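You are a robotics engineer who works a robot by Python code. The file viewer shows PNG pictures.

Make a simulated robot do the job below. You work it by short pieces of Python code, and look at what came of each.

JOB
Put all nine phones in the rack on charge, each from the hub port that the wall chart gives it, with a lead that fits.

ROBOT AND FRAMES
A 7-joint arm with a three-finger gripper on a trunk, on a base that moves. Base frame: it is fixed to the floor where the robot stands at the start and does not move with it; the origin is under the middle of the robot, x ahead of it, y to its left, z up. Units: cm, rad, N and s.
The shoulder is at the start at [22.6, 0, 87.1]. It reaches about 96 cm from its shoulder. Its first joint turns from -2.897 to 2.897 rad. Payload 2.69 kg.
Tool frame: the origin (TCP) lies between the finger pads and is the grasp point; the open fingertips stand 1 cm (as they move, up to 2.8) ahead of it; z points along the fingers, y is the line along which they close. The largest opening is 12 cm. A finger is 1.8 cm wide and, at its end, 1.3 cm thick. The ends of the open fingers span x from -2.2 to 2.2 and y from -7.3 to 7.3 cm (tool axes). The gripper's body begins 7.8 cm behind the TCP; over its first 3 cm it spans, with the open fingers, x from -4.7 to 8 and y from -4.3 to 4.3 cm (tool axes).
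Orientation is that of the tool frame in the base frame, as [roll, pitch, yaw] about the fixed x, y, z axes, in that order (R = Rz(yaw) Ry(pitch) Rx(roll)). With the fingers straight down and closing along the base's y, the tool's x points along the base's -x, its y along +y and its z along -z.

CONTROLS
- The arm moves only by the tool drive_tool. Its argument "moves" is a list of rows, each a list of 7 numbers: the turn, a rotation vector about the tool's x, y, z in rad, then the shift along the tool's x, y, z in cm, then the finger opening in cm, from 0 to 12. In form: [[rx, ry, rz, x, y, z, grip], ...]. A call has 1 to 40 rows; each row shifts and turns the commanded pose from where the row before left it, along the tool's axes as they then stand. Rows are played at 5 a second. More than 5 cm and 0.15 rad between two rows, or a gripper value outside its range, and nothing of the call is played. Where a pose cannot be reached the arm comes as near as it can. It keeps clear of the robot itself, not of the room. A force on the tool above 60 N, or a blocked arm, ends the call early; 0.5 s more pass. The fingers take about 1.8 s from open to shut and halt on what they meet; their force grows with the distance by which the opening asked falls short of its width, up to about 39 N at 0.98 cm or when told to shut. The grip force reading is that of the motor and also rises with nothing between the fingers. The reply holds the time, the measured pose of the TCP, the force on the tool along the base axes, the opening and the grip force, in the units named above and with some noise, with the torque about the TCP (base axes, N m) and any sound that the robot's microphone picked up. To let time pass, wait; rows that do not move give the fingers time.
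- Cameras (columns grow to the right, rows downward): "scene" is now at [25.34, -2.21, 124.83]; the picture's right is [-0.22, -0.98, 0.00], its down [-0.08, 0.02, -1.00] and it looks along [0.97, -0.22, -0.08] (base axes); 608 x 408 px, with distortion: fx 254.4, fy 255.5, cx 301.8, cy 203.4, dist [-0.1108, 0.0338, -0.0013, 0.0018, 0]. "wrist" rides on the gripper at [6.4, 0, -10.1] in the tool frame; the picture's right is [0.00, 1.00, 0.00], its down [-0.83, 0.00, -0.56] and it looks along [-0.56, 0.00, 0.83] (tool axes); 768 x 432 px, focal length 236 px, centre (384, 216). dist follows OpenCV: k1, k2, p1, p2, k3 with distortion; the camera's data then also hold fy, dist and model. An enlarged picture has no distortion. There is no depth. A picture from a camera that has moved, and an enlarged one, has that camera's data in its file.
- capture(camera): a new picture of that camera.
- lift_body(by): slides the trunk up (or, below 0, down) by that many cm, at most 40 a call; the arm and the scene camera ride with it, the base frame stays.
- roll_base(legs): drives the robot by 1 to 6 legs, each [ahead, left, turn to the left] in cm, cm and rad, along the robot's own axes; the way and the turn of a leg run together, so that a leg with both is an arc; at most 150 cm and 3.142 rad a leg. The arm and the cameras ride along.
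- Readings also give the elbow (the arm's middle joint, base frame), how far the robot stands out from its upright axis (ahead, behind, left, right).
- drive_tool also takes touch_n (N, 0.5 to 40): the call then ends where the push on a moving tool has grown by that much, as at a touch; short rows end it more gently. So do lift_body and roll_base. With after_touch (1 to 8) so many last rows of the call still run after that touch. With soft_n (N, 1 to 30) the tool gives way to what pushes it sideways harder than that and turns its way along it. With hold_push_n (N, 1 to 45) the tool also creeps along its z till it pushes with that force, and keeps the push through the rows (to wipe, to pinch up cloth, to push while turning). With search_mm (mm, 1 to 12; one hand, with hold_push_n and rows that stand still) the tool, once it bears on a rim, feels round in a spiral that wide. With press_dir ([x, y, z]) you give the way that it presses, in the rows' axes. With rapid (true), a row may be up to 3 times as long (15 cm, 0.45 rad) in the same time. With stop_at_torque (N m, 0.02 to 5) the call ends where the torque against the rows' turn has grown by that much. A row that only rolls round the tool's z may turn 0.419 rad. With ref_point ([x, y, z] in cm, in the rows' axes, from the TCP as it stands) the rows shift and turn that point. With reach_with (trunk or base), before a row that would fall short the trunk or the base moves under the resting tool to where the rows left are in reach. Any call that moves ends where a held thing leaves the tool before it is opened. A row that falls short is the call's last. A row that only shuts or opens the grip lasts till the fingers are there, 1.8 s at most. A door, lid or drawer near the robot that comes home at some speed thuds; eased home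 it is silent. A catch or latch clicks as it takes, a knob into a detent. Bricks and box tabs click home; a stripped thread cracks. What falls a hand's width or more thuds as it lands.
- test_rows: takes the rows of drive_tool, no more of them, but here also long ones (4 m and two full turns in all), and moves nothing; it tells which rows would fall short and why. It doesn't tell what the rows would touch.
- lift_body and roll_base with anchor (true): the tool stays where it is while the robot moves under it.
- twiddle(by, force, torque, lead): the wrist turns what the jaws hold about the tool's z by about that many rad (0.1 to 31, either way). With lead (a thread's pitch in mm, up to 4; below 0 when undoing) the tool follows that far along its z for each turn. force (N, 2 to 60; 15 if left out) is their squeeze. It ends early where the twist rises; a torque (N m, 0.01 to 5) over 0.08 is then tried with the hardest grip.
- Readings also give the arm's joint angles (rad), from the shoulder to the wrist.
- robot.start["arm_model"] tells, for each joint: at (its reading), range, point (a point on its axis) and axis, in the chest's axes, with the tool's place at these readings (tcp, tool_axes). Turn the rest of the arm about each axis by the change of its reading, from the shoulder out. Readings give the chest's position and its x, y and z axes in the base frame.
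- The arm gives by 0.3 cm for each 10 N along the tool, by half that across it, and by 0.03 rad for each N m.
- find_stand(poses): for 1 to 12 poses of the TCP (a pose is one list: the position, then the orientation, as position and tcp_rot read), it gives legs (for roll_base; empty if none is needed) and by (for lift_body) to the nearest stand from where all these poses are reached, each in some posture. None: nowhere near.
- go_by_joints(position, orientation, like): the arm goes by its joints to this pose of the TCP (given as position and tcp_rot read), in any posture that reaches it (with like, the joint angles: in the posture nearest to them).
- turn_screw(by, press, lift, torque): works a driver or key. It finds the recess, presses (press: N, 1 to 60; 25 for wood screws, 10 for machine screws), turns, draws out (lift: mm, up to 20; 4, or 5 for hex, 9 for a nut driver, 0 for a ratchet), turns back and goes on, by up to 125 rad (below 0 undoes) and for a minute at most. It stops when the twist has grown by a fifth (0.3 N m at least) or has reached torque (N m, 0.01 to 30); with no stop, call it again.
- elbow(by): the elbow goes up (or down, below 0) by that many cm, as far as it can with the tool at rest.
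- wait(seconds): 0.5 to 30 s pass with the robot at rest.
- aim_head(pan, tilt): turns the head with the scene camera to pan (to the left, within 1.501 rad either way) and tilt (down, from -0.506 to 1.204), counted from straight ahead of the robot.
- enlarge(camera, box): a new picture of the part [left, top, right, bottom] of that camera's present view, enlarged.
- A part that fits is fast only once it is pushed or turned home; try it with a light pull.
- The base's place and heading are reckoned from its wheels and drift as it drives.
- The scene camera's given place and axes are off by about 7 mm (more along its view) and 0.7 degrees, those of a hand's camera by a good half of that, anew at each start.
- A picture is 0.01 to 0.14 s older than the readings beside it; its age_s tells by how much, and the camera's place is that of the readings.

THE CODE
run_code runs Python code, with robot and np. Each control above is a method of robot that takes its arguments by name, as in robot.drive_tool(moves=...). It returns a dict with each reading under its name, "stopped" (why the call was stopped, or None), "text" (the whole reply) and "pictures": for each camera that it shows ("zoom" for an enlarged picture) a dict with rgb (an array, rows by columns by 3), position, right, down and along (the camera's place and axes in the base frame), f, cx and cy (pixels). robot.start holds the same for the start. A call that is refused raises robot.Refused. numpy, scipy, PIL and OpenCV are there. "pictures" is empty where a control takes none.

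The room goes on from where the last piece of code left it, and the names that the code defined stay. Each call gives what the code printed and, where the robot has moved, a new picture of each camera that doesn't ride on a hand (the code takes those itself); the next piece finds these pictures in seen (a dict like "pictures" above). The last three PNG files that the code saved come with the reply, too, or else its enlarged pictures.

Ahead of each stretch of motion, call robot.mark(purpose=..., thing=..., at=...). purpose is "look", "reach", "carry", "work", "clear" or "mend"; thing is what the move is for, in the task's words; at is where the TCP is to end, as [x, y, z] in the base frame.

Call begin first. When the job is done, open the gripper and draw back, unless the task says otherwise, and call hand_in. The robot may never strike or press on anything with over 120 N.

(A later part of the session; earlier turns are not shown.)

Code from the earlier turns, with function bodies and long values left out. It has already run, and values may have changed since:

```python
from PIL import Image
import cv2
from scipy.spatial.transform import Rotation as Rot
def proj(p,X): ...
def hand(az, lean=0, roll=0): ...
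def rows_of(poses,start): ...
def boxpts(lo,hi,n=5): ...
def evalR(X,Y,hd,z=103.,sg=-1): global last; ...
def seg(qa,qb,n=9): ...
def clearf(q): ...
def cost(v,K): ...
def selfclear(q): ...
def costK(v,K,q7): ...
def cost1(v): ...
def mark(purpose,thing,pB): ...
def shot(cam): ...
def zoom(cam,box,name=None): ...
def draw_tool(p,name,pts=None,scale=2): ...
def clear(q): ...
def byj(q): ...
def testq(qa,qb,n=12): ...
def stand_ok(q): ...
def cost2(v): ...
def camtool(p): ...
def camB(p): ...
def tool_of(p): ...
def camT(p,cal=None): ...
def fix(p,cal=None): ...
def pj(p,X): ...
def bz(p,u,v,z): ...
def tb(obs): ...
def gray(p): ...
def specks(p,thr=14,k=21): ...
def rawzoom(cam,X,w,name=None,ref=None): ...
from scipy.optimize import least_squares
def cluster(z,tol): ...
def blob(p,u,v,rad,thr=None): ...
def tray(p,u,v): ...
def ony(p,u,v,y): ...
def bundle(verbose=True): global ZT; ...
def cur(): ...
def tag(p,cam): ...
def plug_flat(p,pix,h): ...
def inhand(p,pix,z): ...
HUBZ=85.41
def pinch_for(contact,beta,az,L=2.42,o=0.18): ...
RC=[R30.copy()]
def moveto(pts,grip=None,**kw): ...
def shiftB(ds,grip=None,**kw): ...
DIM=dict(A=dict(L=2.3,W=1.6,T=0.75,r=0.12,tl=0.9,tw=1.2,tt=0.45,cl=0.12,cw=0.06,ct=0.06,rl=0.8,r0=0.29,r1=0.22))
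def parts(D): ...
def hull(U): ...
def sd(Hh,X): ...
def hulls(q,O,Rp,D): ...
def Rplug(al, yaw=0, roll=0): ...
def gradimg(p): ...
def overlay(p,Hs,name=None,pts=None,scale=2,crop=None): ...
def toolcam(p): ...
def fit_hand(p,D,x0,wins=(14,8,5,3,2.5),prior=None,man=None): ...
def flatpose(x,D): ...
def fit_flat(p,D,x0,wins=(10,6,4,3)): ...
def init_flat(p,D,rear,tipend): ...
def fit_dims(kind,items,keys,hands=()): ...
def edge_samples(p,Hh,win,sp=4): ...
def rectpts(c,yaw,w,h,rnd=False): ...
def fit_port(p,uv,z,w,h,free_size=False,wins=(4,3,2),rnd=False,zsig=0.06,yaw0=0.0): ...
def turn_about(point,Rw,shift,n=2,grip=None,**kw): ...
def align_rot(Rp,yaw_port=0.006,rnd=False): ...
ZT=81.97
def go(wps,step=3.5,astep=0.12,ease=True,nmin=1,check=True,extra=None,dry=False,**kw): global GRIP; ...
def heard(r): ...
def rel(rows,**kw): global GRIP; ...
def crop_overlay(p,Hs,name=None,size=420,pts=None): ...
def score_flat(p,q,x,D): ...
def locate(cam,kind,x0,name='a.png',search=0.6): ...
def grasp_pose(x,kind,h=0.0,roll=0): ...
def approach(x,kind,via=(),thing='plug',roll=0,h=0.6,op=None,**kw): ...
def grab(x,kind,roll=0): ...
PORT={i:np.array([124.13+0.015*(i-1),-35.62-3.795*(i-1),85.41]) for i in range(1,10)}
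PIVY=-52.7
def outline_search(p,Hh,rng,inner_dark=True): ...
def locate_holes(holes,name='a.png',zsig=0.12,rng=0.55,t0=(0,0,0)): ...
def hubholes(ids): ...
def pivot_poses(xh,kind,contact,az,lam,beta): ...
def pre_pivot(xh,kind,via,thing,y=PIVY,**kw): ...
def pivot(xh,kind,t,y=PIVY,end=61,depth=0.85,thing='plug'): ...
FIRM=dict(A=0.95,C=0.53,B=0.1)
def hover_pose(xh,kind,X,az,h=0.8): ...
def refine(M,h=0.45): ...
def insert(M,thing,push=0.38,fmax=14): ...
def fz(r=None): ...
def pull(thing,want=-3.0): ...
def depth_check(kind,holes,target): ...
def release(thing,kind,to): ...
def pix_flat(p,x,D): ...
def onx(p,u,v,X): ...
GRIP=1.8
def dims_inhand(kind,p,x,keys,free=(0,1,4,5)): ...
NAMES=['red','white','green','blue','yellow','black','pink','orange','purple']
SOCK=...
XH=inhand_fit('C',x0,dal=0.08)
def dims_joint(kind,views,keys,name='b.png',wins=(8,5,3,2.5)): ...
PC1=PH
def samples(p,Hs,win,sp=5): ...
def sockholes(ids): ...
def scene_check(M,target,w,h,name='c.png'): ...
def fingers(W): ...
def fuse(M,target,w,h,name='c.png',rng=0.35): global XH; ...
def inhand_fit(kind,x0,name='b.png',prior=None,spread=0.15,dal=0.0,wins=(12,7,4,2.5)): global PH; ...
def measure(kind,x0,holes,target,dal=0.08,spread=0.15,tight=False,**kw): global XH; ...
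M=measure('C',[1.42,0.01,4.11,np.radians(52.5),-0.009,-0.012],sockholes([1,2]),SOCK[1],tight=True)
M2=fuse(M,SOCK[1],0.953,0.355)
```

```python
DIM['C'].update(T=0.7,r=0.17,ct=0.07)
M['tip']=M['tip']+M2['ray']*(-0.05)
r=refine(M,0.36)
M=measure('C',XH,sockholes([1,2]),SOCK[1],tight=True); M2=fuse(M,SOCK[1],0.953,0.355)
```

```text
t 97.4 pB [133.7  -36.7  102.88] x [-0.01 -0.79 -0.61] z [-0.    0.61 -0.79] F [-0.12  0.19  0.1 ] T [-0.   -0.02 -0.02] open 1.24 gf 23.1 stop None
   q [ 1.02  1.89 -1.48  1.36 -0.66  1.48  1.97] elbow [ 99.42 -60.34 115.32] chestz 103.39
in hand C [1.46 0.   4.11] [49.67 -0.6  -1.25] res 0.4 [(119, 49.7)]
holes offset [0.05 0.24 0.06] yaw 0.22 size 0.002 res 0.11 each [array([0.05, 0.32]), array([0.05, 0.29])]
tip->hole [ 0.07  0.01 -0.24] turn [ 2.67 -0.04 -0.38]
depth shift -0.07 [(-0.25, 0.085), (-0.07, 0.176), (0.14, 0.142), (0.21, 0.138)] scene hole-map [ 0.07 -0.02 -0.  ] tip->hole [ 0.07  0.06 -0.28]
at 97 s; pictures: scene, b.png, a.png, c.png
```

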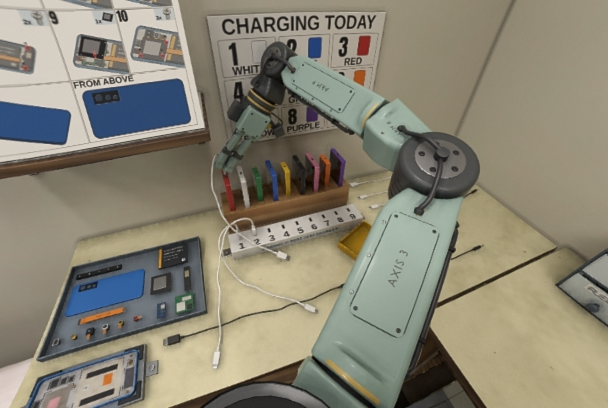

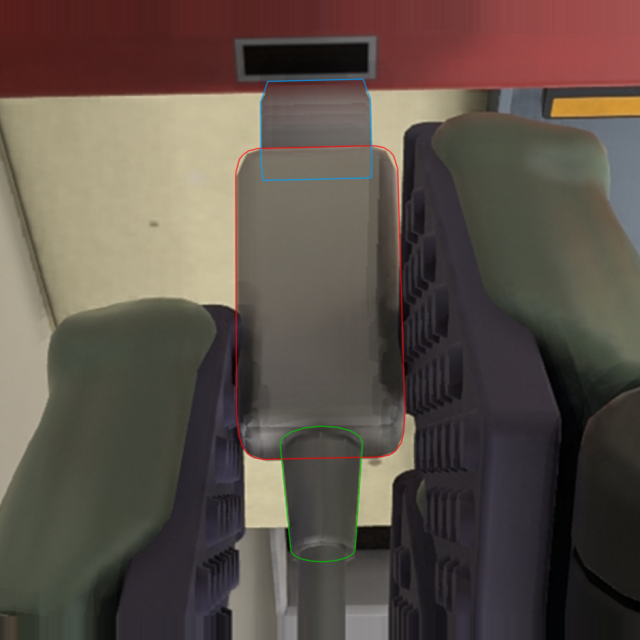

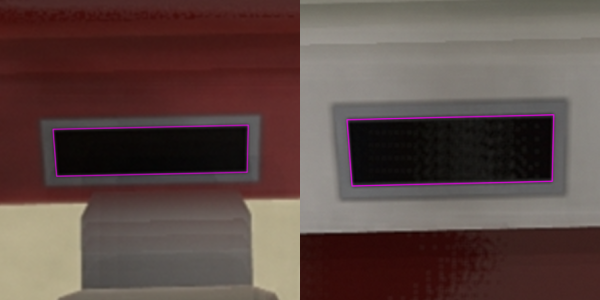

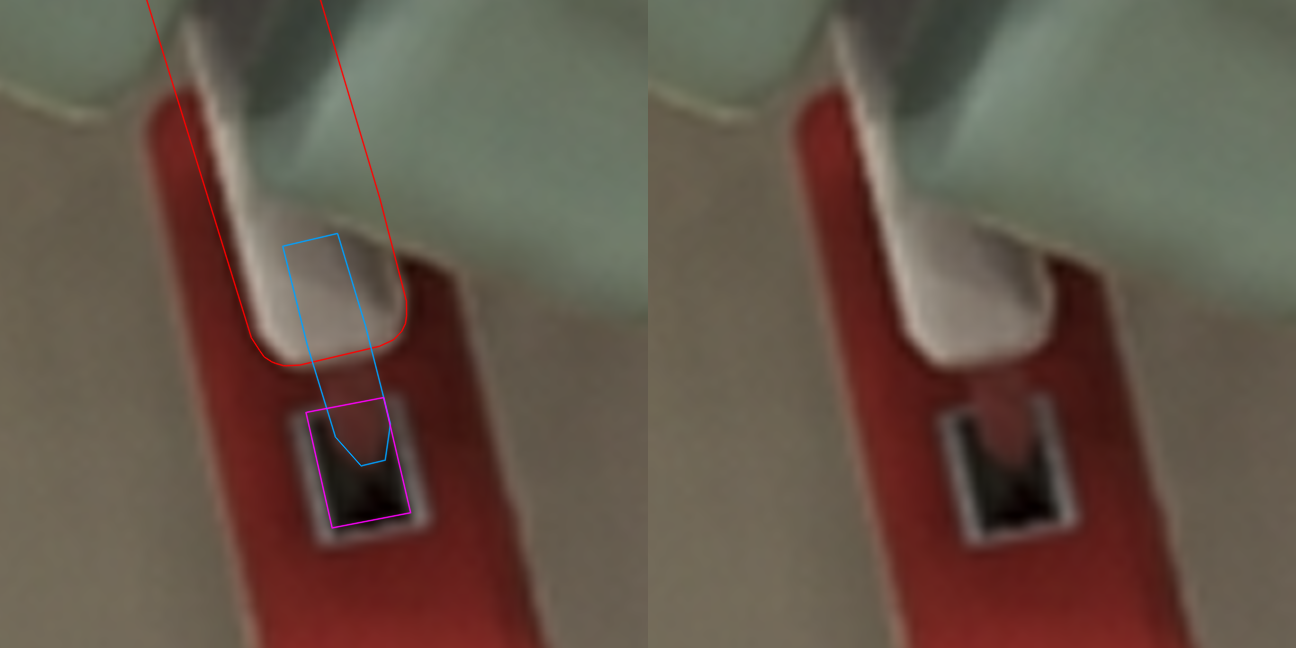

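```python
M2['tip'][1]+=0.02
r=insert(M2,'small plug into the red phone',fmax=12)
if heard(r) and fz()[2]>3: f=pull('plug in the red phone',-4)
g1=zoom('wrist',[321,120,449,192],'a.png'); g2=rawzoom('scene',SOCK[1]+[0,0,0.5],100); u=pj(g2,SOCK[1]); overlay(g2,{},'b.png',scale=6,crop=(int(u[0]-60),int(u[1]-70),int(u[0]+80),int(u[1]+40)));
```

```text
t 99.6 pB [133.67 -36.69 101.8 ] x [-0.01 -0.79 -0.61] z [ 0.    0.61 -0.79] F [1.3  0.62 8.4 ] T [ 0.11 -0.05 -0.03] open 1.24 gf 22.9 stop None
   q [ 1.03  1.88 -1.49  1.37 -0.67  1.46  1.96] elbow [ 99.33 -60.75 114.63] chestz 103.4
   ['heard: snap']
   ['heard: snap']
t 100.5 pB [133.78 -36.68 101.96] x [-0.02 -0.79 -0.61] z [-0.    0.61 -0.79] F [-0.36 -0.6  -2.7 ] T [-0.02  0.02  0.02] open 1.24 gf 22.2 stop None
   q [ 1.02  1.88 -1.49  1.36 -0.67  1.47  1.96] elbow [ 99.44 -60.47 114.81] chestz 103.38
at 101 s; pictures: scene, a.png, b.png
```

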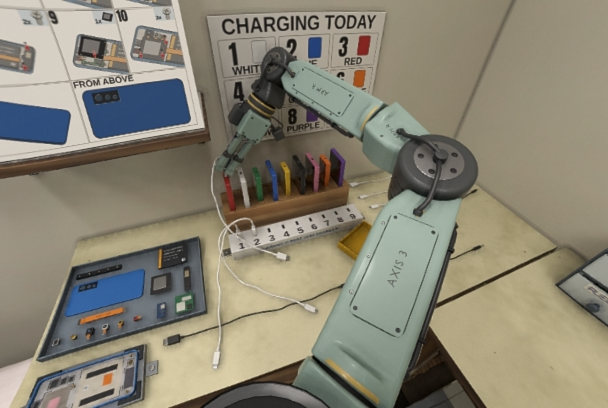

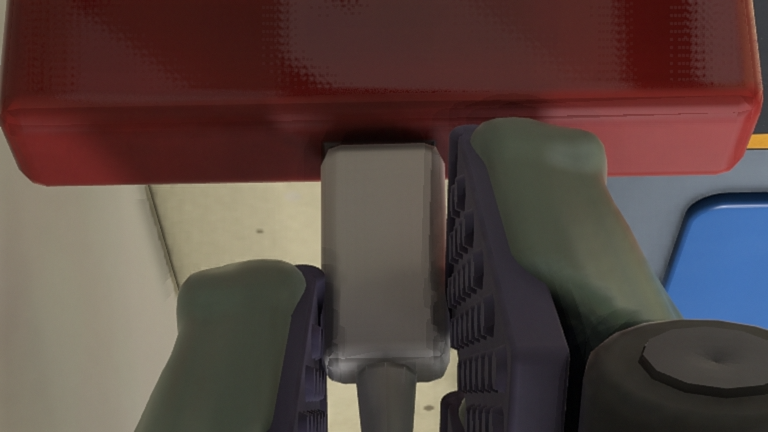

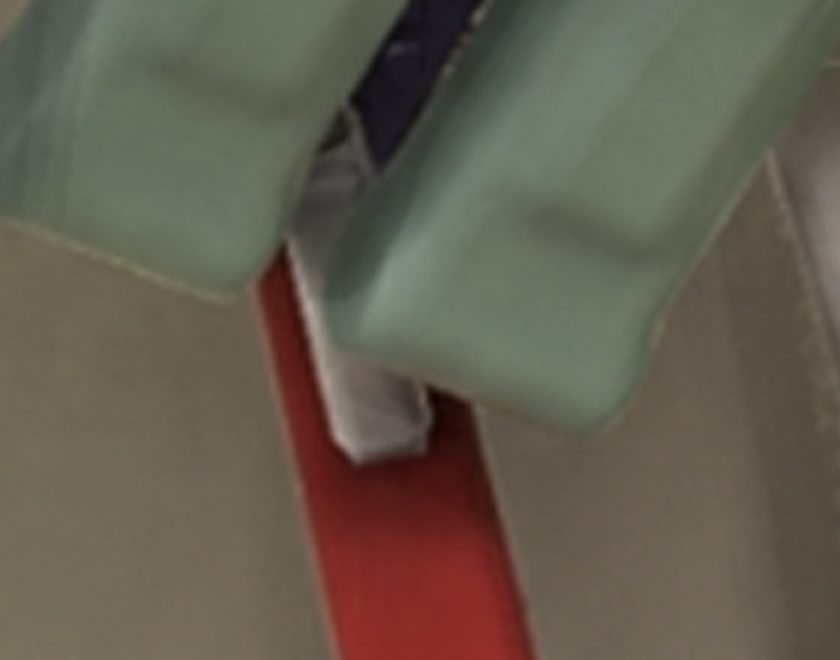

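```python
def dims_fixed(kind,p,x,keys):
    D=dict(DIM[kind]); q=toolcam(p); x=np.array(x,float); dn=q['down']
    for win in (5,3,2.5):
        S=samples(p,hulls(q,x[:3],Rplug(*x[3:]),D),win,4)
        def un(v):
            D2=dict(D); D2.update(zip(keys,v)); x2=x.copy(); e=v[len(keys):]; x2[:3]+=dn*e[0]+np.array([0,e[1],0]); x2[4:]+=e[2:]; return D2,x2
        def res(v):
            D2,x2=un(v); Hs=hulls(q,x2[:3],Rplug(*x2[3:]),D2); return np.concatenate([sd(Hs[k],X)*w for k,X,w in S]+[(v[:len(keys)]-[DIM[kind][k] for k in keys])/0.05])
        D,x=un(least_squares(res,np.r_[[D[k] for k in keys],0,0,0,0],loss='cauchy',f_scale=0.7,x_scale=0.01).x)
    print({k:round(float(D[k]),3) for k in keys},x[:3],np.degrees(x[3:])); return D,x
DIM['C'].update(L=2.36,T=0.72,r=0.2)
D,x=dims_fixed('C',PC1,[1.445,0.005,4.04,np.radians(53),-0.009,-0.01],['L','W','tl','tw','r0','r1']); DIM['C']=D
print(fit_hand(PC1,D,x,wins=(6,4,2.5))[0])
via=release('plug in the red phone','C',cur()[0]+[0,-2,3.5])
g2=rawzoom('scene',[118,-43,84],100,'a.png'); g3=rawzoom('scene',[122,-38,90],200,'b.png')
```

```text
{'L': 2.348, 'W': 1.186, 'tl': 0.679, 'tw': 0.828, 'r0': 0.288, 'r1': 0.221} [1.47 0.   4.05] [53.   -0.58 -1.36]
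[ 1.47  0.    4.05  0.93 -0.01 -0.02]
t 101.5 pB [133.8  -36.67 101.98] x [-0.02 -0.79 -0.61] z [-0.    0.61 -0.79] F [-0.17 -0.48  0.  ] T [0.02 0.03 0.01] open 2.52 gf 0.0 stop None
   q [ 1.02  1.88 -1.49  1.36 -0.67  1.47  1.96] elbow [ 99.38 -60.49 114.62] chestz 103.39
at 102 s; pictures: scene, a.png, b.png
```

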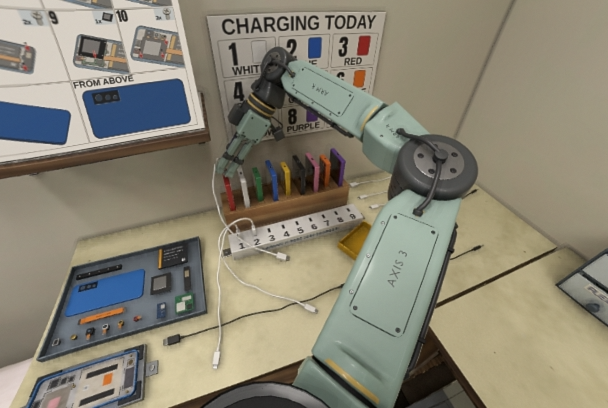

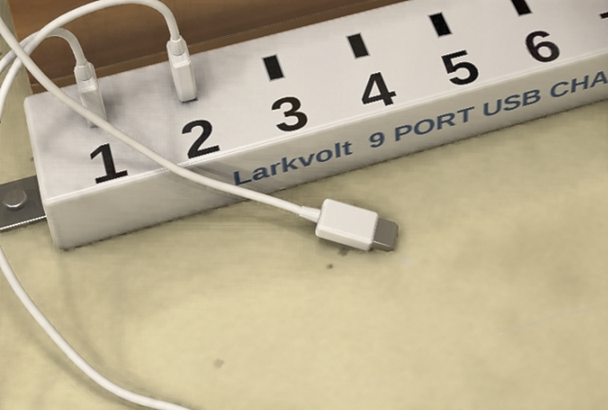

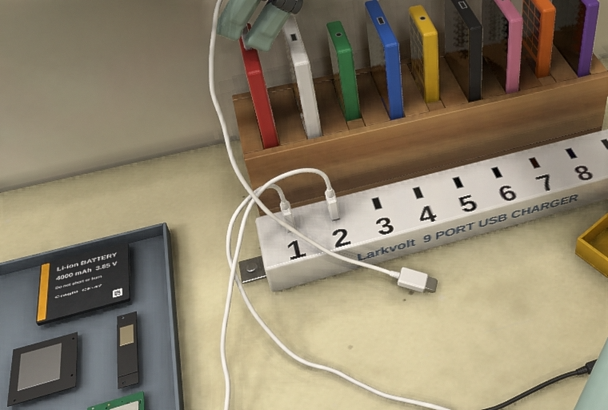

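```python
x=init_flat(g2,DIM['A'],(300,211),(397,236)); xw,_=locate('scene','A',x,'c.png',search=0.3)
p,R=grasp_pose(xw,'A',3.0); mark('reach','big plug of the red phone\'s lead',p-[0,0,3])
r=go(via+[([124,-44,106],hand(-100,22),2.6),([117,-45,98],hand(np.degrees(xw[2])+8,4)),(p,R)])
xs_,ps_=locate('scene','A',xw,'c.png',search=0.4); xw,pw=locate('wrist','A',xs_,'a.png'); g1=zoom('wrist',[224,40,544,280],'b.png')
```

```text
scene A [116.68 -45.37] -128.6 res 0.47 scores [61, 61, 61, 60, 60, 60, 60]
rows 14 sim [ 1.33  2.15 -1.67  2.12 -1.1   1.21  2.9 ] (1.6, 'wrist', 'wall', 0) | every row is in reach
t 104.8 pB [117.97 -43.59  88.22] x [-0.62 -0.78 -0.  ] z [ 0.01 -0.   -1.  ] F [-2.97 -2.07  9.1 ] T [-0.13 -0.12 -0.02] open 2.47 gf 0.0 stop None
   q [ 1.35  1.91 -1.53  2.13 -1.27  1.43  3.  ] elbow [ 89.66 -65.34 115.52] chestz 103.64
scene A [116.69 -45.36] -128.4 res 0.39 scores [47, 47, 47, 47, 47, 47, 47]
wrist A [116.78 -45.3 ] -118.0 res 1.11 scores [132, 131, 131, 131, 118, 76, 73]
at 105 s; pictures: scene, c.png, a.png, b.png
```

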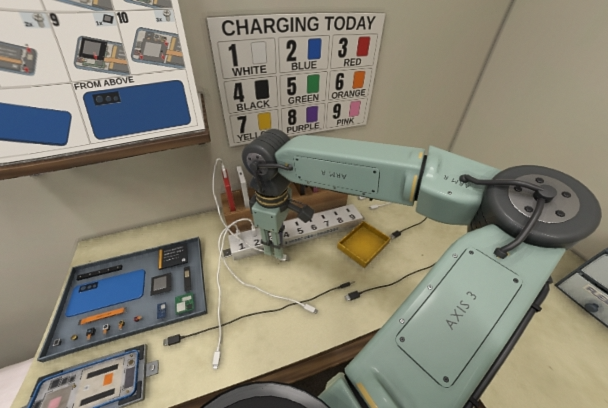

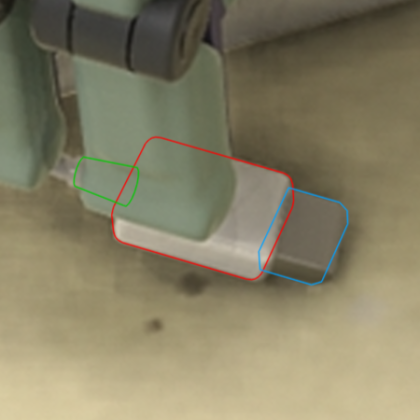

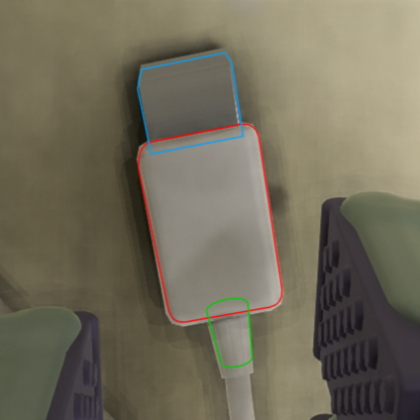

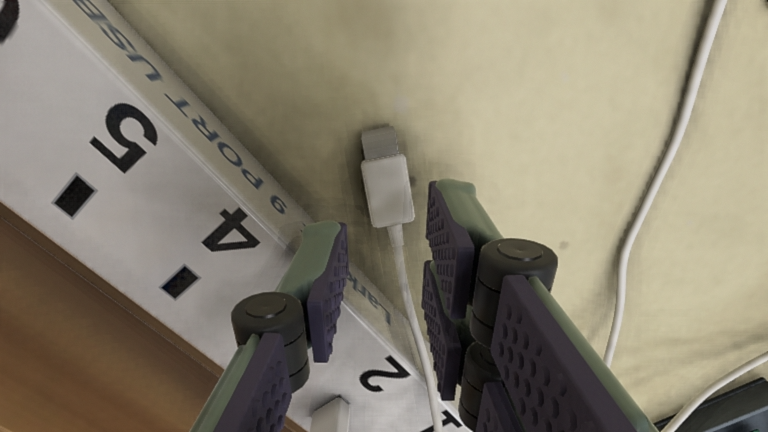

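```python
def Rfree(x): return Rot.from_euler('z',x[3]).as_matrix()@Rot.from_euler('y',x[4]).as_matrix()@Rot.from_euler('x',x[5]).as_matrix()  # pitch>0: tip down
def fit3d(kind,views,x0,wins=(8,5,3,2.5),name='a.png',sig=(1,1,0.5,0.5,0.3,0.2),ground=True):
    """views: (picture, offset seen-map)"""
    D=DIM[kind]; x=np.array(x0,float); Q=[fix(p) for p,_ in views]; allv=np.vstack([v for k,v in parts(D).items()])
    for win in wins:
        SS=[samples(p,hulls(q,x[:3]+t,Rfree(x),D),win*(1 if p['cam']=='wrist' else 0.6),sp=4 if p['cam']=='wrist' else 2) for (p,t),q in zip(views,Q)]
        def res(x):
            o=[(x-x0)/sig]
            if ground: o.append([((x[:3]+allv@Rfree(x).T)[:,2].min()-ZT)/0.02])
            for (p,t),q,S in zip(views,Q,SS): Hs=hulls(q,x[:3]+t,Rfree(x),D); o+=[sd(Hs[k],X)*w for k,X,w in S]
            return np.concatenate(o)
        s=least_squares(res,x,loss='soft_l1',f_scale=0.7,x_scale=0.01); x=s.x
    print('3d',x[:3],np.degrees(x[3:]),np.median(np.abs(s.fun)).round(2))
    Image.fromarray(np.hstack([crop_overlay(p,hulls(q,x[:3]+t,Rfree(x),D)) for (p,t),q in zip(views,Q)])).save(name); return x
t,yw,mid=locate_holes(hubholes([4,5]),name='b.png')
x3=fit3d('A',[(g2,np.zeros(3)),(pw,t)],[116.7,-45.3,82.5,np.radians(-120),0.2,0])
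P0,R0=cur(); print(P0-t, 'rear',x3[:3]-Rfree(x3)[:,0]*2.37)
for nm,V in (('thumb',[[-.9,-1.25,2.8],[-.9,-2.55,2.8],[.9,-2.55,2.8]]),('F2',[[-2.2,1.25,2.8],[-2.2,2.55,2.8]])): print(nm,P0-t+np.array(V)@R0.T)
```

```text
holes offset [ 0.07  0.04 -0.01] yaw 0.06 size 0.001 res 0.11 each [array([0.06, 0.02]), array([0.06, 0.02])]
3d [116.68 -45.38  82.4 ] [-117.81   14.95    0.83] 0.44
[117.89 -43.63  88.22] rear [117.75 -43.36  83.01]
thumb [[119.45 -43.72  85.44]
 [120.47 -44.53  85.45]
 [119.35 -45.94  85.44]]
F2 [[118.31 -41.14  85.42]
 [117.29 -40.33  85.41]]
at 105 s; pictures: b.png, a.png
```

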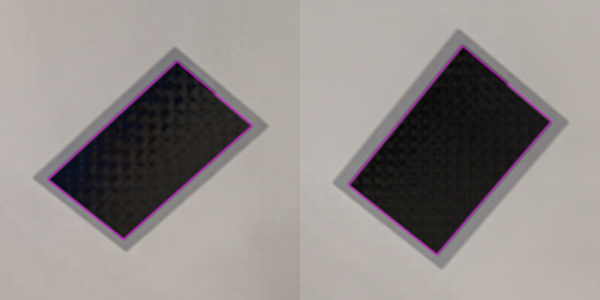

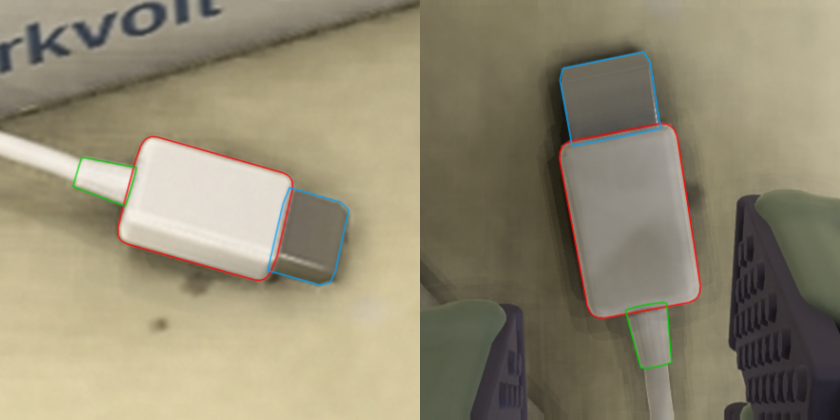

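```python
def grasp3d(x3,kind,u=0.0,z=2.42):
    D=DIM[kind]; Rp=Rfree(x3); R=hand(np.degrees(x3[3])); pin=x3[:3]-Rp[:,0]*(D['L']-0.4); return pin-R@np.array([0.4+u,0,z]),R
p,R=grasp3d(x3,'A',-0.1); p=p+t; P0,R0=cur(); mark('mend','big plug of the red phone\'s lead',p)
pa=p+R[:,1]*0.45+[0,0,1.25]
r=go([(P0+[-0.5,0.1,0.1],R0,2.3),(pa+[0,0,1.5],R),(pa,R)],step=1.5,touch_n=4)
pw=rawzoom('wrist',x3[:3]+[0.5,1,0.3],170); t,yw,mid=locate_holes(hubholes([4,5]),name='c.png')
x3=fit3d('A',[(g2,np.zeros(3)),(pw,t)],x3); g1=zoom('wrist',[264,80,504,240],'b.png')
p,R=grasp3d(x3,'A',-0.1); P0,R0=cur(); print(R0.T@(p+t-P0), 'thumb corner',P0-t+R0@np.array([-.9,-2.55,2.8]))
```

```text
rows 5 sim [ 1.35  1.87 -1.55  2.15 -1.31  1.43  2.83] (4.3, 'wrist', 'shelf', 1) | every row is in reach
t 105.8 pB [117.7  -43.45  88.1 ] x [-0.62 -0.79 -0.  ] z [ 0.01 -0.01 -1.  ] F [ 0.53 -0.08  0.4 ] T [ 0.01 -0.03  0.01] open 2.29 gf 0.1 stop stopped in row 3: the force on the tool changed by as much as was asked; the commanded pose now lies on the row's line, as far along as the tool got
   q [ 1.35  1.91 -1.52  2.14 -1.27  1.42  3.  ] elbow [ 89.32 -65.3  115.67] chestz 103.57
holes offset [ 0.    0.04 -0.13] yaw -0.01 size 0.0 res 0.1 each [array([-0.1 ,  0.01]), array([-0.1 ,  0.06])]
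3d [116.68 -45.37  82.4 ] [-117.82   15.25   -0.17] 0.4
[-0.05  0.07  2.9 ] thumb corner [120.29 -44.39  85.46]
at 106 s; pictures: scene, c.png, a.png, b.png
```

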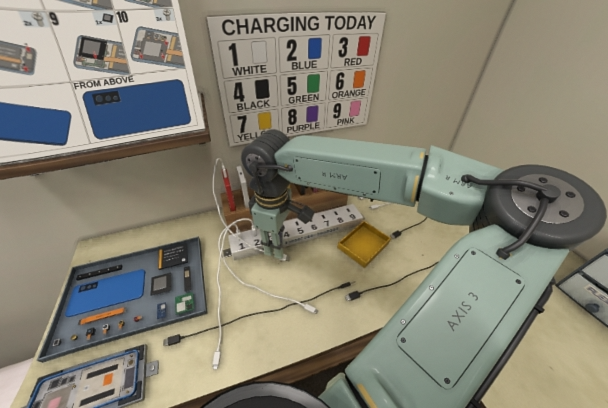

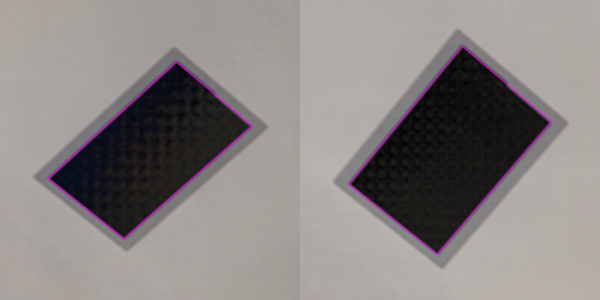

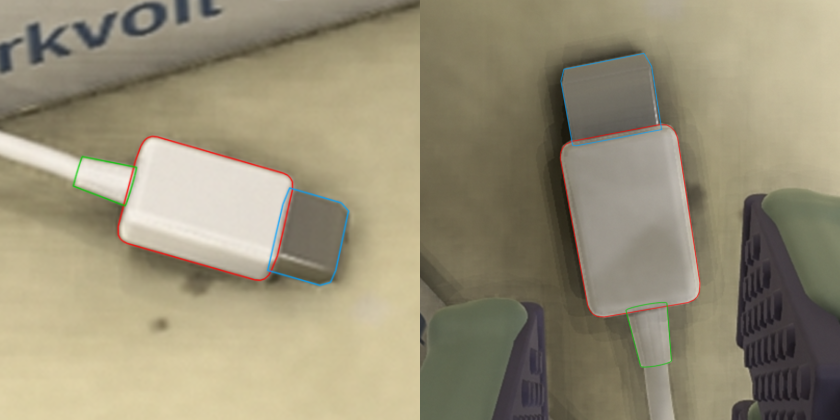

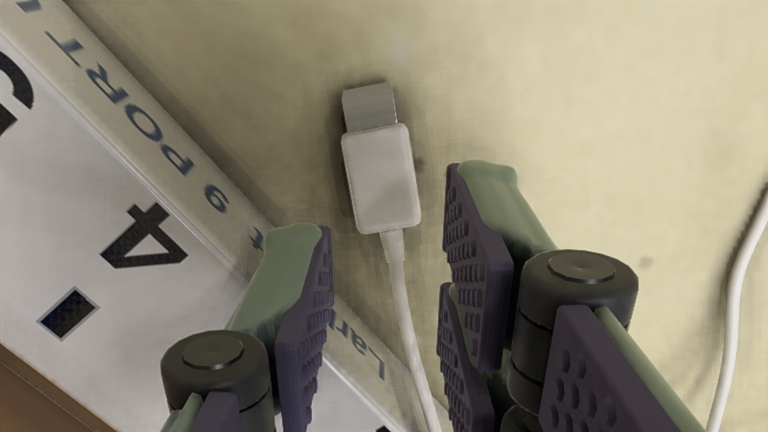

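```python
p,R=grasp3d(x3,'A',-0.1); p=p+t; pa=p+R[:,1]*0.45+[0,0,1.2]; mark('reach','big plug of the red phone\'s lead',p)
r=go([(pa+[0,0,1.6],R,2.3),(pa,R)],step=1.0,astep=0.09,touch_n=4)
pw=rawzoom('wrist',x3[:3]+[0.5,1,0.3],150); t,yw,mid=locate_holes(hubholes([4,5]),name='c.png')
x3=fit3d('A',[(g2,np.zeros(3)),(pw,t)],x3); g1=zoom('wrist',[264,80,504,240],'b.png')
p,R=grasp3d(x3,'A',-0.1); P0,R0=cur(); print(R0.T@(p+t-P0), 'thumb corner',P0-t+R0@np.array([-.9,-2.55,2.8]),np.degrees(Rot.from_matrix(R0.T@R).as_rotvec()))
```

```text
rows 6 sim [ 1.35  1.87 -1.55  2.16 -1.31  1.42  2.84] (4.3, 'wrist', 'shelf', 0) | every row is in reach
t 107.5 pB [117.42 -43.14  86.46] x [-0.47 -0.88  0.  ] z [-0. -0. -1.] F [-0.45  0.03 -0.5 ] T [ 0.01  0.01 -0.05] open 2.29 gf 0.1 stop None
   q [ 1.35  1.88 -1.55  2.15 -1.3   1.42  2.84] elbow [ 89.48 -66.1  114.37] chestz 103.58
holes offset [ 0.12  0.12 -0.1 ] yaw -0.0 size -0.001 res 0.16 each [array([0.03, 0.09]), array([0.03, 0.14])]
3d [116.66 -45.37  82.43] [-117.93   14.67   -2.18] 0.42
[-0.04 -0.43  1.22] thumb corner [119.97 -43.65  83.76] [ 0.12 -0.07  0.14]
at 108 s; pictures: scene, c.png, a.png, b.png
```

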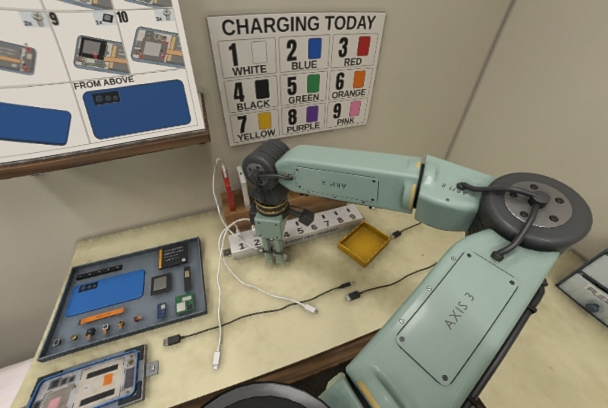

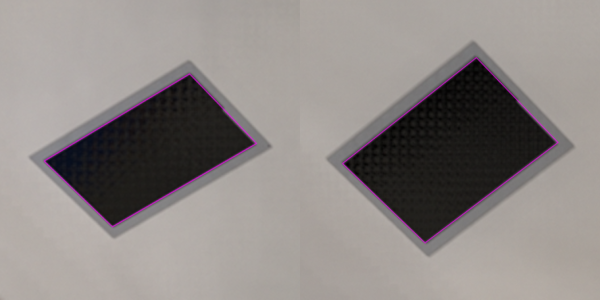

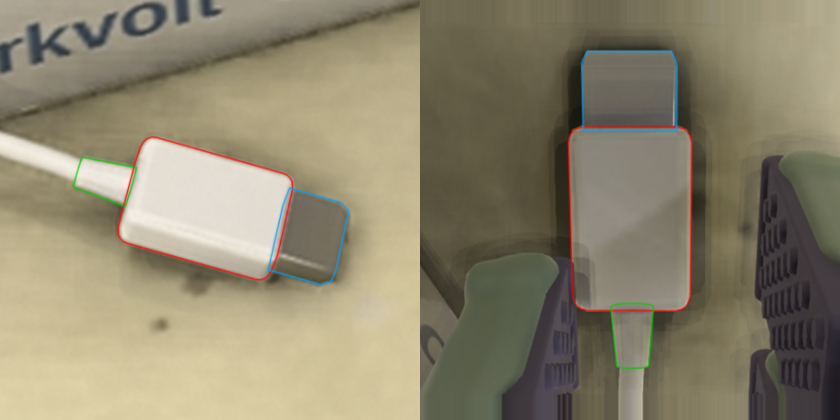

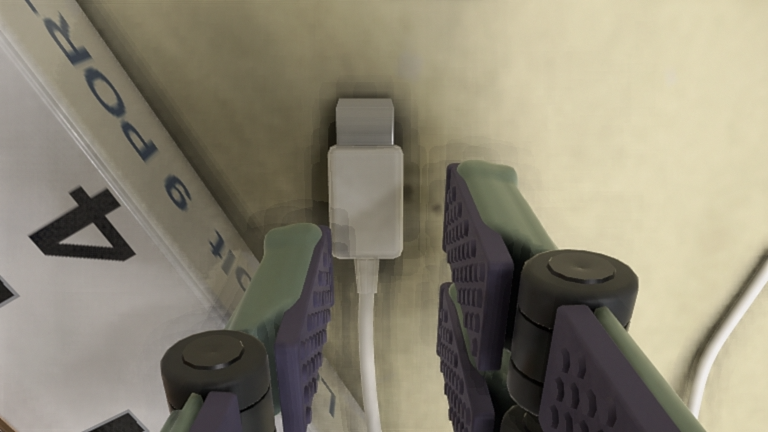

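```python
r=rel([[0,0,0,-0.04,-0.26,0.25,2.3],[0,0,0,0,0,0.5,2.3],[0,0,0,0,0,0.3,2.3],[0,0,0,0,0,0.17,2.3],[0,0,0,0,-0.1,0,1.7],[0,0,0,0,0,0,1.3],[0,0,0,0,0,0,1.3]],touch_n=4)
XH=inhand_fit('A',[2.2,0,2.93,np.radians(15),0,0],dal=0.05)
```

```text
t 109.7 pB [117.65 -43.27  85.28] x [-0.47 -0.88 -0.  ] z [ 0.  0. -1.] F [-0.15 -0.26 -0.2 ] T [ 0.01 -0.02 -0.06] open 1.6 gf 9.1 stop None
   q [ 1.34  1.86 -1.58  2.15 -1.33  1.41  2.84] elbow [ 89.8  -65.78 113.71] chestz 103.57
in hand A [ 2.33 -0.01  2.89] [15.36 -0.77  0.12] res 0.32 [(154, 15.4), (147, 15.4), (145, 15.4), (145, 15.4), (143, 15.4), (143, 15.4)]
at 110 s; pictures: scene, b.png
```

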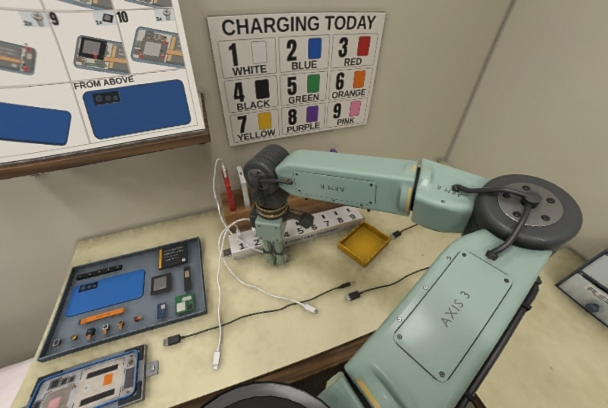

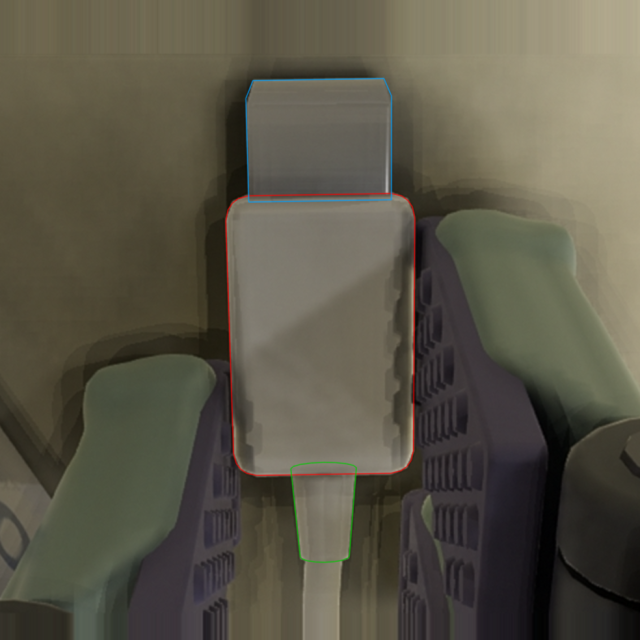

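```python
HUBF=120.47
def cen_of(xh,kind):
    a=Rplug(*xh[3:])[:,0]; z=xh[2]+(0.5-xh[0])*a[2]/a[0]; return np.array([0.5,0,min(2.46,z-0.05)])
def pivot_poses(xh,kind,contact,az,lam,alpha):
    D=DIM[kind]; cen=cen_of(xh,kind); Rp=Rplug(xh[3]); tipc=xh[:3]*[1,0,1]+Rp@np.array([D['tl']-(0.08 if kind=='B' else 0.03),0,-(0.1 if kind!='A' else 0.17)])
    out=[]
    for l,a in zip(lam,alpha):
        R=hand(az,l); T=cen+Rplug(np.radians(a)-xh[3])@(tipc-cen); out.append((np.array(contact)-R@T,R))
    return out
def lean0(xh): return float(np.clip(14-0.5*np.degrees(xh[3]),2,14))
def pre_pivot(xh,kind,via,thing,y=PIVY,**kw):
    p,R=pivot_poses(xh,kind,[HUBF,y,HUBZ-0.85],0,[lean0(xh)],[np.degrees(xh[3])])[0]; p=p-[0.6,0,0]; mark('carry',thing,p)
    return go(list(via)+[(p+[-0.9,0,2.2],R),(p,R)],**kw)
def pivot(xh,kind,t,end=57,depth=0.85,thing='plug'):
    a0=np.degrees(xh[3]); f=np.array([0,0.13,0.3,0.47,0.64,0.81,0.92,1]); al=a0+(end-a0)*f; l0=lean0(xh); lam=l0+(2-l0)*f
    P0,R0=cur(); ps=pivot_poses(xh,kind,np.array([HUBF+t[0],P0[1],HUBZ-depth+t[2]]),0,lam,al); mark('work','tip the '+thing+' downward against the hub',ps[-1][0])
    ps=[((P0+ps[0][0])/2,ps[0][1])]+ps
    r=rel(rows_of([(p,R,GRIP) for p,R in ps],(P0,hand(0,l0))),touch_n=14); RC[0]=RC[0]@hand(0,l0).T@ps[-1][1] if not r['stopped'] else cur()[1]
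    cen=cen_of(xh,kind); return np.r_[cen+Rplug(np.radians(end)-xh[3])@(xh[:3]-cen),np.radians(end),0,0]
P0,R0=cur()
r=pre_pivot(XH,'A',[(P0+[-0.5,0.2,1.5],R0),([115.8,-42.6,89.5],hand(-60,3))],'big plug of the red phone\'s lead, to the hub',y=-42.8)
t,yw,mid=locate_holes(hubholes([3,4,5])); g1=zoom('wrist',[234,0,534,220],'b.png'); g2=rawzoom('scene',[122,-38,90],170,'c.png')
```

```text
rows 21 sim [ 1.27  1.67 -1.42  2.08 -1.33  1.73  0.82] (3.1, 'wrist', 'shelf', 18) | every row is in reach
t 114.3 pB [117.11 -42.7   87.93] x [ 0.99 -0.01 -0.11] z [-0.11 -0.   -0.99] F [-0.48  0.75 -0.3 ] T [-0.    0.01 -0.04] open 1.6 gf 9.1 stop None
   q [ 1.27  1.71 -1.45  2.08 -1.3   1.69  0.82] elbow [ 92.43 -66.1  109.22] chestz 103.56
  hole out of view [124.17 -47.    85.41]
  hole out of view [124.19 -50.8   85.41]
holes offset [ 0.03 -0.02  0.01] yaw -0.19 size 0.001 res 0.13 each [array([ 0.02, -0.01])]
at 114 s; pictures: scene, a.png, b.png, c.png
```

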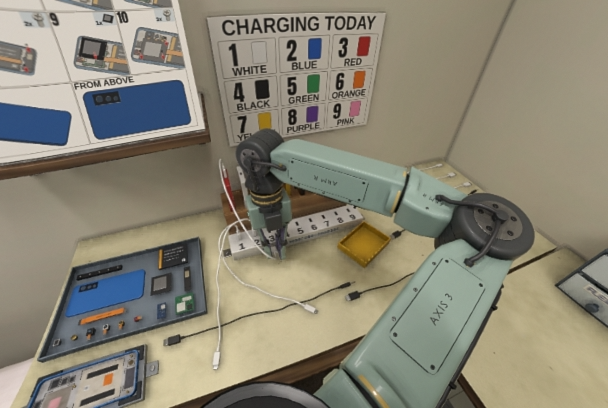

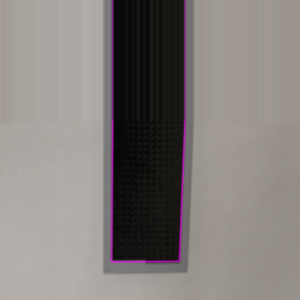

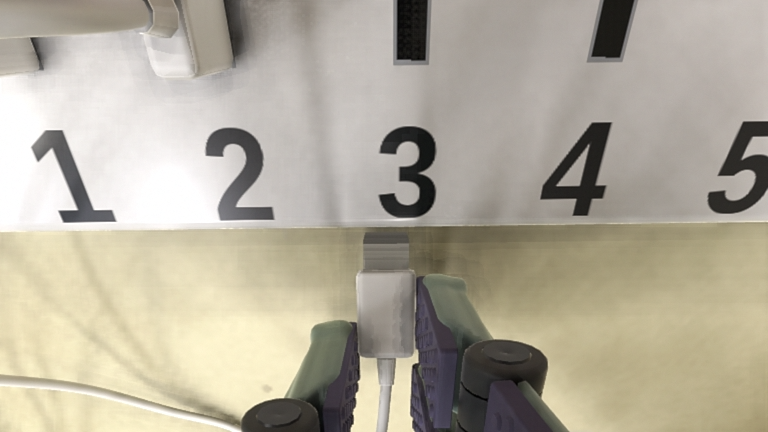

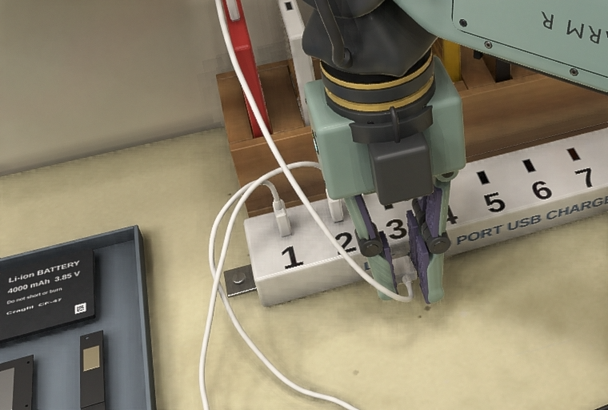

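```python
e=bz(g1,385,228,HUBZ-0.07+t[2]); print('edge',e-t)
x0=pivot(XH,'A',t,end=57,thing='big plug'); print(x0)
p,R=hover_pose(x0,'A',PORT[3],-90,0.9); P0,R0=cur(); mark('carry','big plug of the red phone\'s lead, to port 3',p)
r=go([(P0+[-0.25,0,1.7],R0),([120.8,-44,92.8],hand(-50,12)),(p+[-0.5,0,0.9],hand(-86,30),FIRM['A']),(p,R)])
M=measure('A',x0,hubholes([3,4]),PORT[3]); M2=fuse(M,PORT[3],1.325,0.565)
```

```text
edge [120.3  -42.69  85.34]
t 116.6 pB [118.35 -42.95  89.15] x [ 1.    0.   -0.05] z [-0.05  0.   -1.  ] F [-4.16 -0.55  1.5 ] T [ 0.    0.16 -0.02] open 1.6 gf 10.2 stop None
   q [ 1.28  1.72 -1.41  2.07 -1.32  1.67  0.8 ] elbow [ 92.11 -66.51 109.52] chestz 103.56
[ 1.5  -0.01  3.96  0.99  0.    0.  ]
rows 17 sim [ 1.35  1.68 -1.47  1.74 -0.91  1.43  1.94] (1.5, 'body', 'phones', 16) | every row is in reach
t 120.5 pB [124.28 -44.    91.32] x [ 0.   -0.84 -0.54] z [ 0.01  0.54 -0.84] F [-0.45  0.03 -0.6 ] T [ 0.01 -0.01 -0.04] open 1.6 gf 22.8 stop None
   q [ 1.36  1.7  -1.48  1.75 -0.9   1.41  1.94] elbow [ 89.89 -67.01 108.1 ] chestz 103.56
in hand A [ 1.49 -0.    4.04] [58.98 -0.56 -0.4 ] res 0.38 [(128, 59.0), (128, 59.0), (128, 59.0), (128, 59.0), (92, 46.7), (90, 51.3)]
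holes offset [ 0.07  0.19 -0.07] yaw 0.11 size 0.004 res 0.17 each [array([0.06, 0.1 ]), array([0.07, 0.13])]
tip->hole [-0.12  0.01 -0.88] turn [-1.79  1.1   0.08]
depth shift -0.06 [(-0.19, 0.073), (-0.17, 0.068), (-0.07, 0.143), (0.17, 0.084)] scene hole-map [ 0.01 -0.03  0.  ] tip->hole [-0.12  0.06 -0.92]
at 121 s; pictures: scene, b.png, a.png, c.png
```

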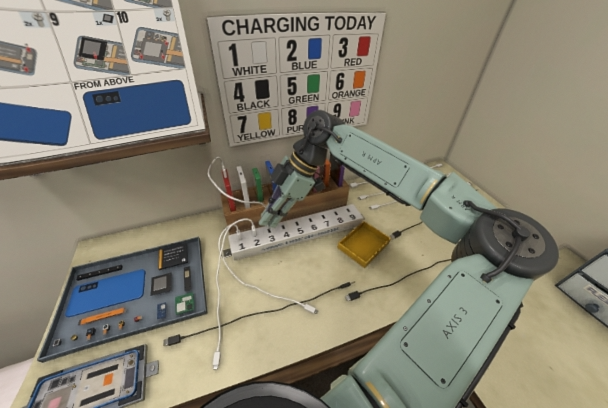

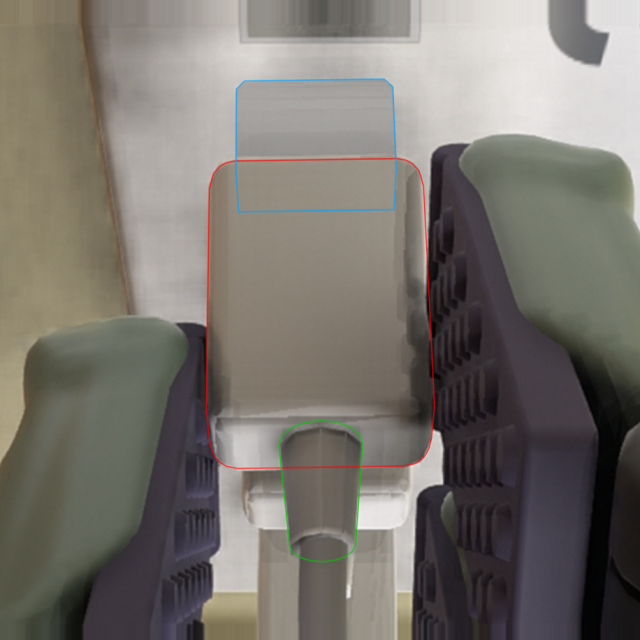

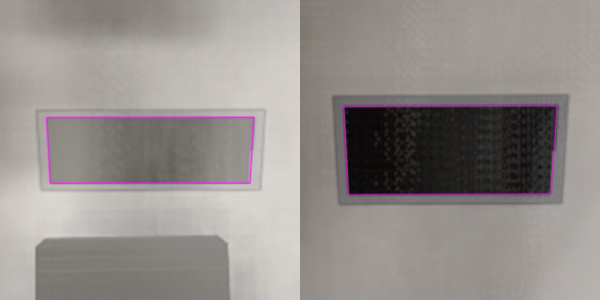

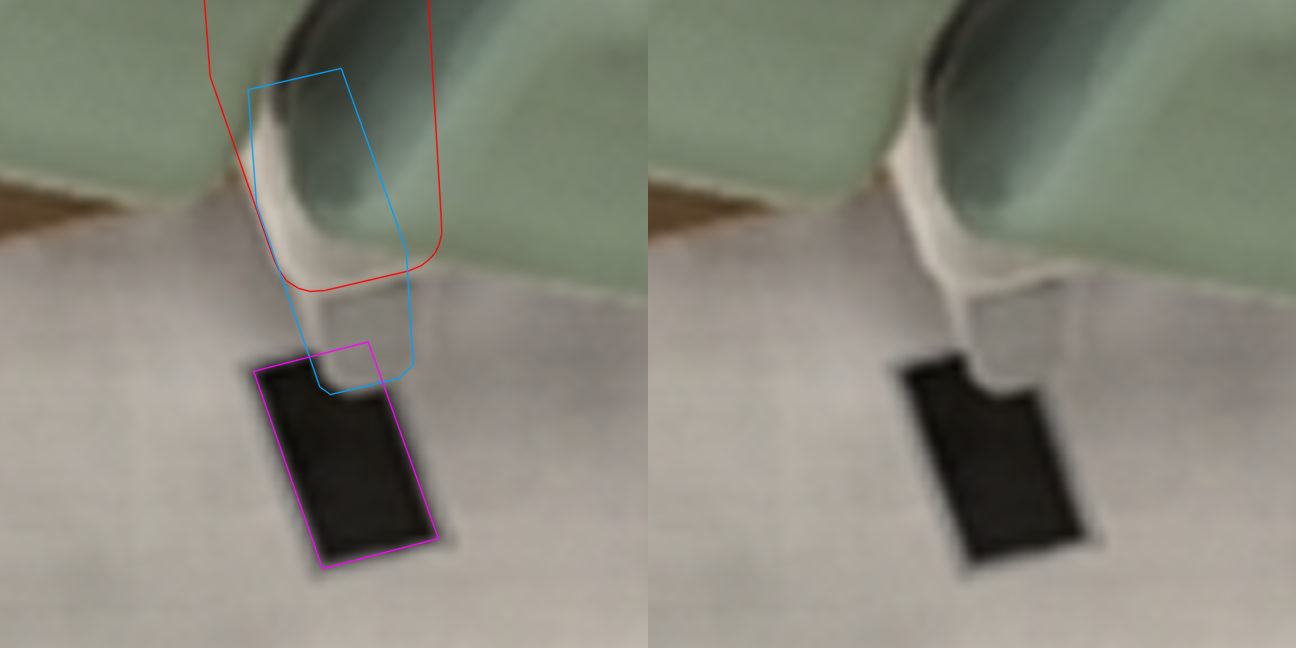

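```python
def finish(M2,holes,target,thing,h=0.45,tol=0.16,use_scene=True):
    kind=M2['kind']; s=(M2['tip']-M['tip']) if 'ray' in M2 else 0*M2['tip']
    refine(M2,h); M3=measure(kind,XH,holes,target,tight=True); w,hh=holes[0][1:3]
    M4=fuse(M3,target,w,hh) if use_scene else M3
    # blend: half-way between hand-camera depth and head-camera depth when they differ
    M5=dict(M3); M5['tip']=M3['tip']+0.7*(M4['tip']-M3['tip']); d=M5['X']-M5['tip']; print('final',d)
    if np.abs(d[:2]).max()>tol or np.linalg.norm(M4['tip']-M3['tip'])>0.16 or Rot.from_matrix(M3['Rw']).magnitude()>0.045: print('NOT inserting'); return M5,False
    r=insert(M5,thing,fmax=14 if kind=='A' else 12)
    ok=bool(heard(r)) and fz()[2]>3
    if ok:
        f=pull(thing.split(' into')[0],-4.5)
    return M5,ok
M5,ok=finish(M2,hubholes([3,4]),PORT[3],'big plug into port 3')
g1=zoom('wrist',[321,120,449,192],'a.png')
```

```text
t 121.4 pB [124.12 -43.72  90.85] x [-0.01 -0.86 -0.52] z [-0.01  0.52 -0.86] F [ 0.55  0.14 -0.5 ] T [ 0.01  0.01 -0.02] open 1.6 gf 22.7 stop None
   q [ 1.34  1.71 -1.5   1.75 -0.91  1.41  1.96] elbow [ 89.97 -66.98 109.13] chestz 103.56
in hand A [ 1.49 -0.    4.03] [59.11 -0.62 -0.56] res 0.4 [(126, 59.1)]
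holes offset [-0.04  0.3  -0.09] yaw 0.08 size 0.003 res 0.15 each [array([-0.05,  0.22]), array([-0.04,  0.23])]
tip->hole [ 0.05 -0.   -0.41] turn [-0.14 -0.18 -0.11]
depth shift -0.05 [(-0.15, 0.175), (-0.06, 0.184), (0.1, 0.141)] scene hole-map [-0.01 -0.02  0.  ] tip->hole [ 0.05  0.03 -0.44]
final [ 0.05  0.02 -0.43]
t 123.6 pB [124.31 -43.81  89.58] x [-0.01 -0.85 -0.52] z [-0.01  0.52 -0.85] F [-0.11  0.99  9.7 ] T [ 0.11  0.04 -0.02] open 1.6 gf 22.5 stop None
   q [ 1.34  1.69 -1.51  1.75 -0.94  1.41  1.96] elbow [ 90.15 -67.24 107.42] chestz 103.31
   ['heard: snap']
   ['heard: snap']
t 124.7 pB [124.29 -43.85  89.55] x [-0.01 -0.86 -0.52] z [-0.01  0.52 -0.86] F [ 0.44  1.72 -2.6 ] T [ 0.08 -0.02  0.02] open 1.6 gf 23.0 stop None
   q [ 1.34  1.69 -1.51  1.76 -0.94  1.41  1.96] elbow [ 90.14 -66.99 107.94] chestz 103.3
at 125 s; pictures: scene, b.png, c.png, a.png
```

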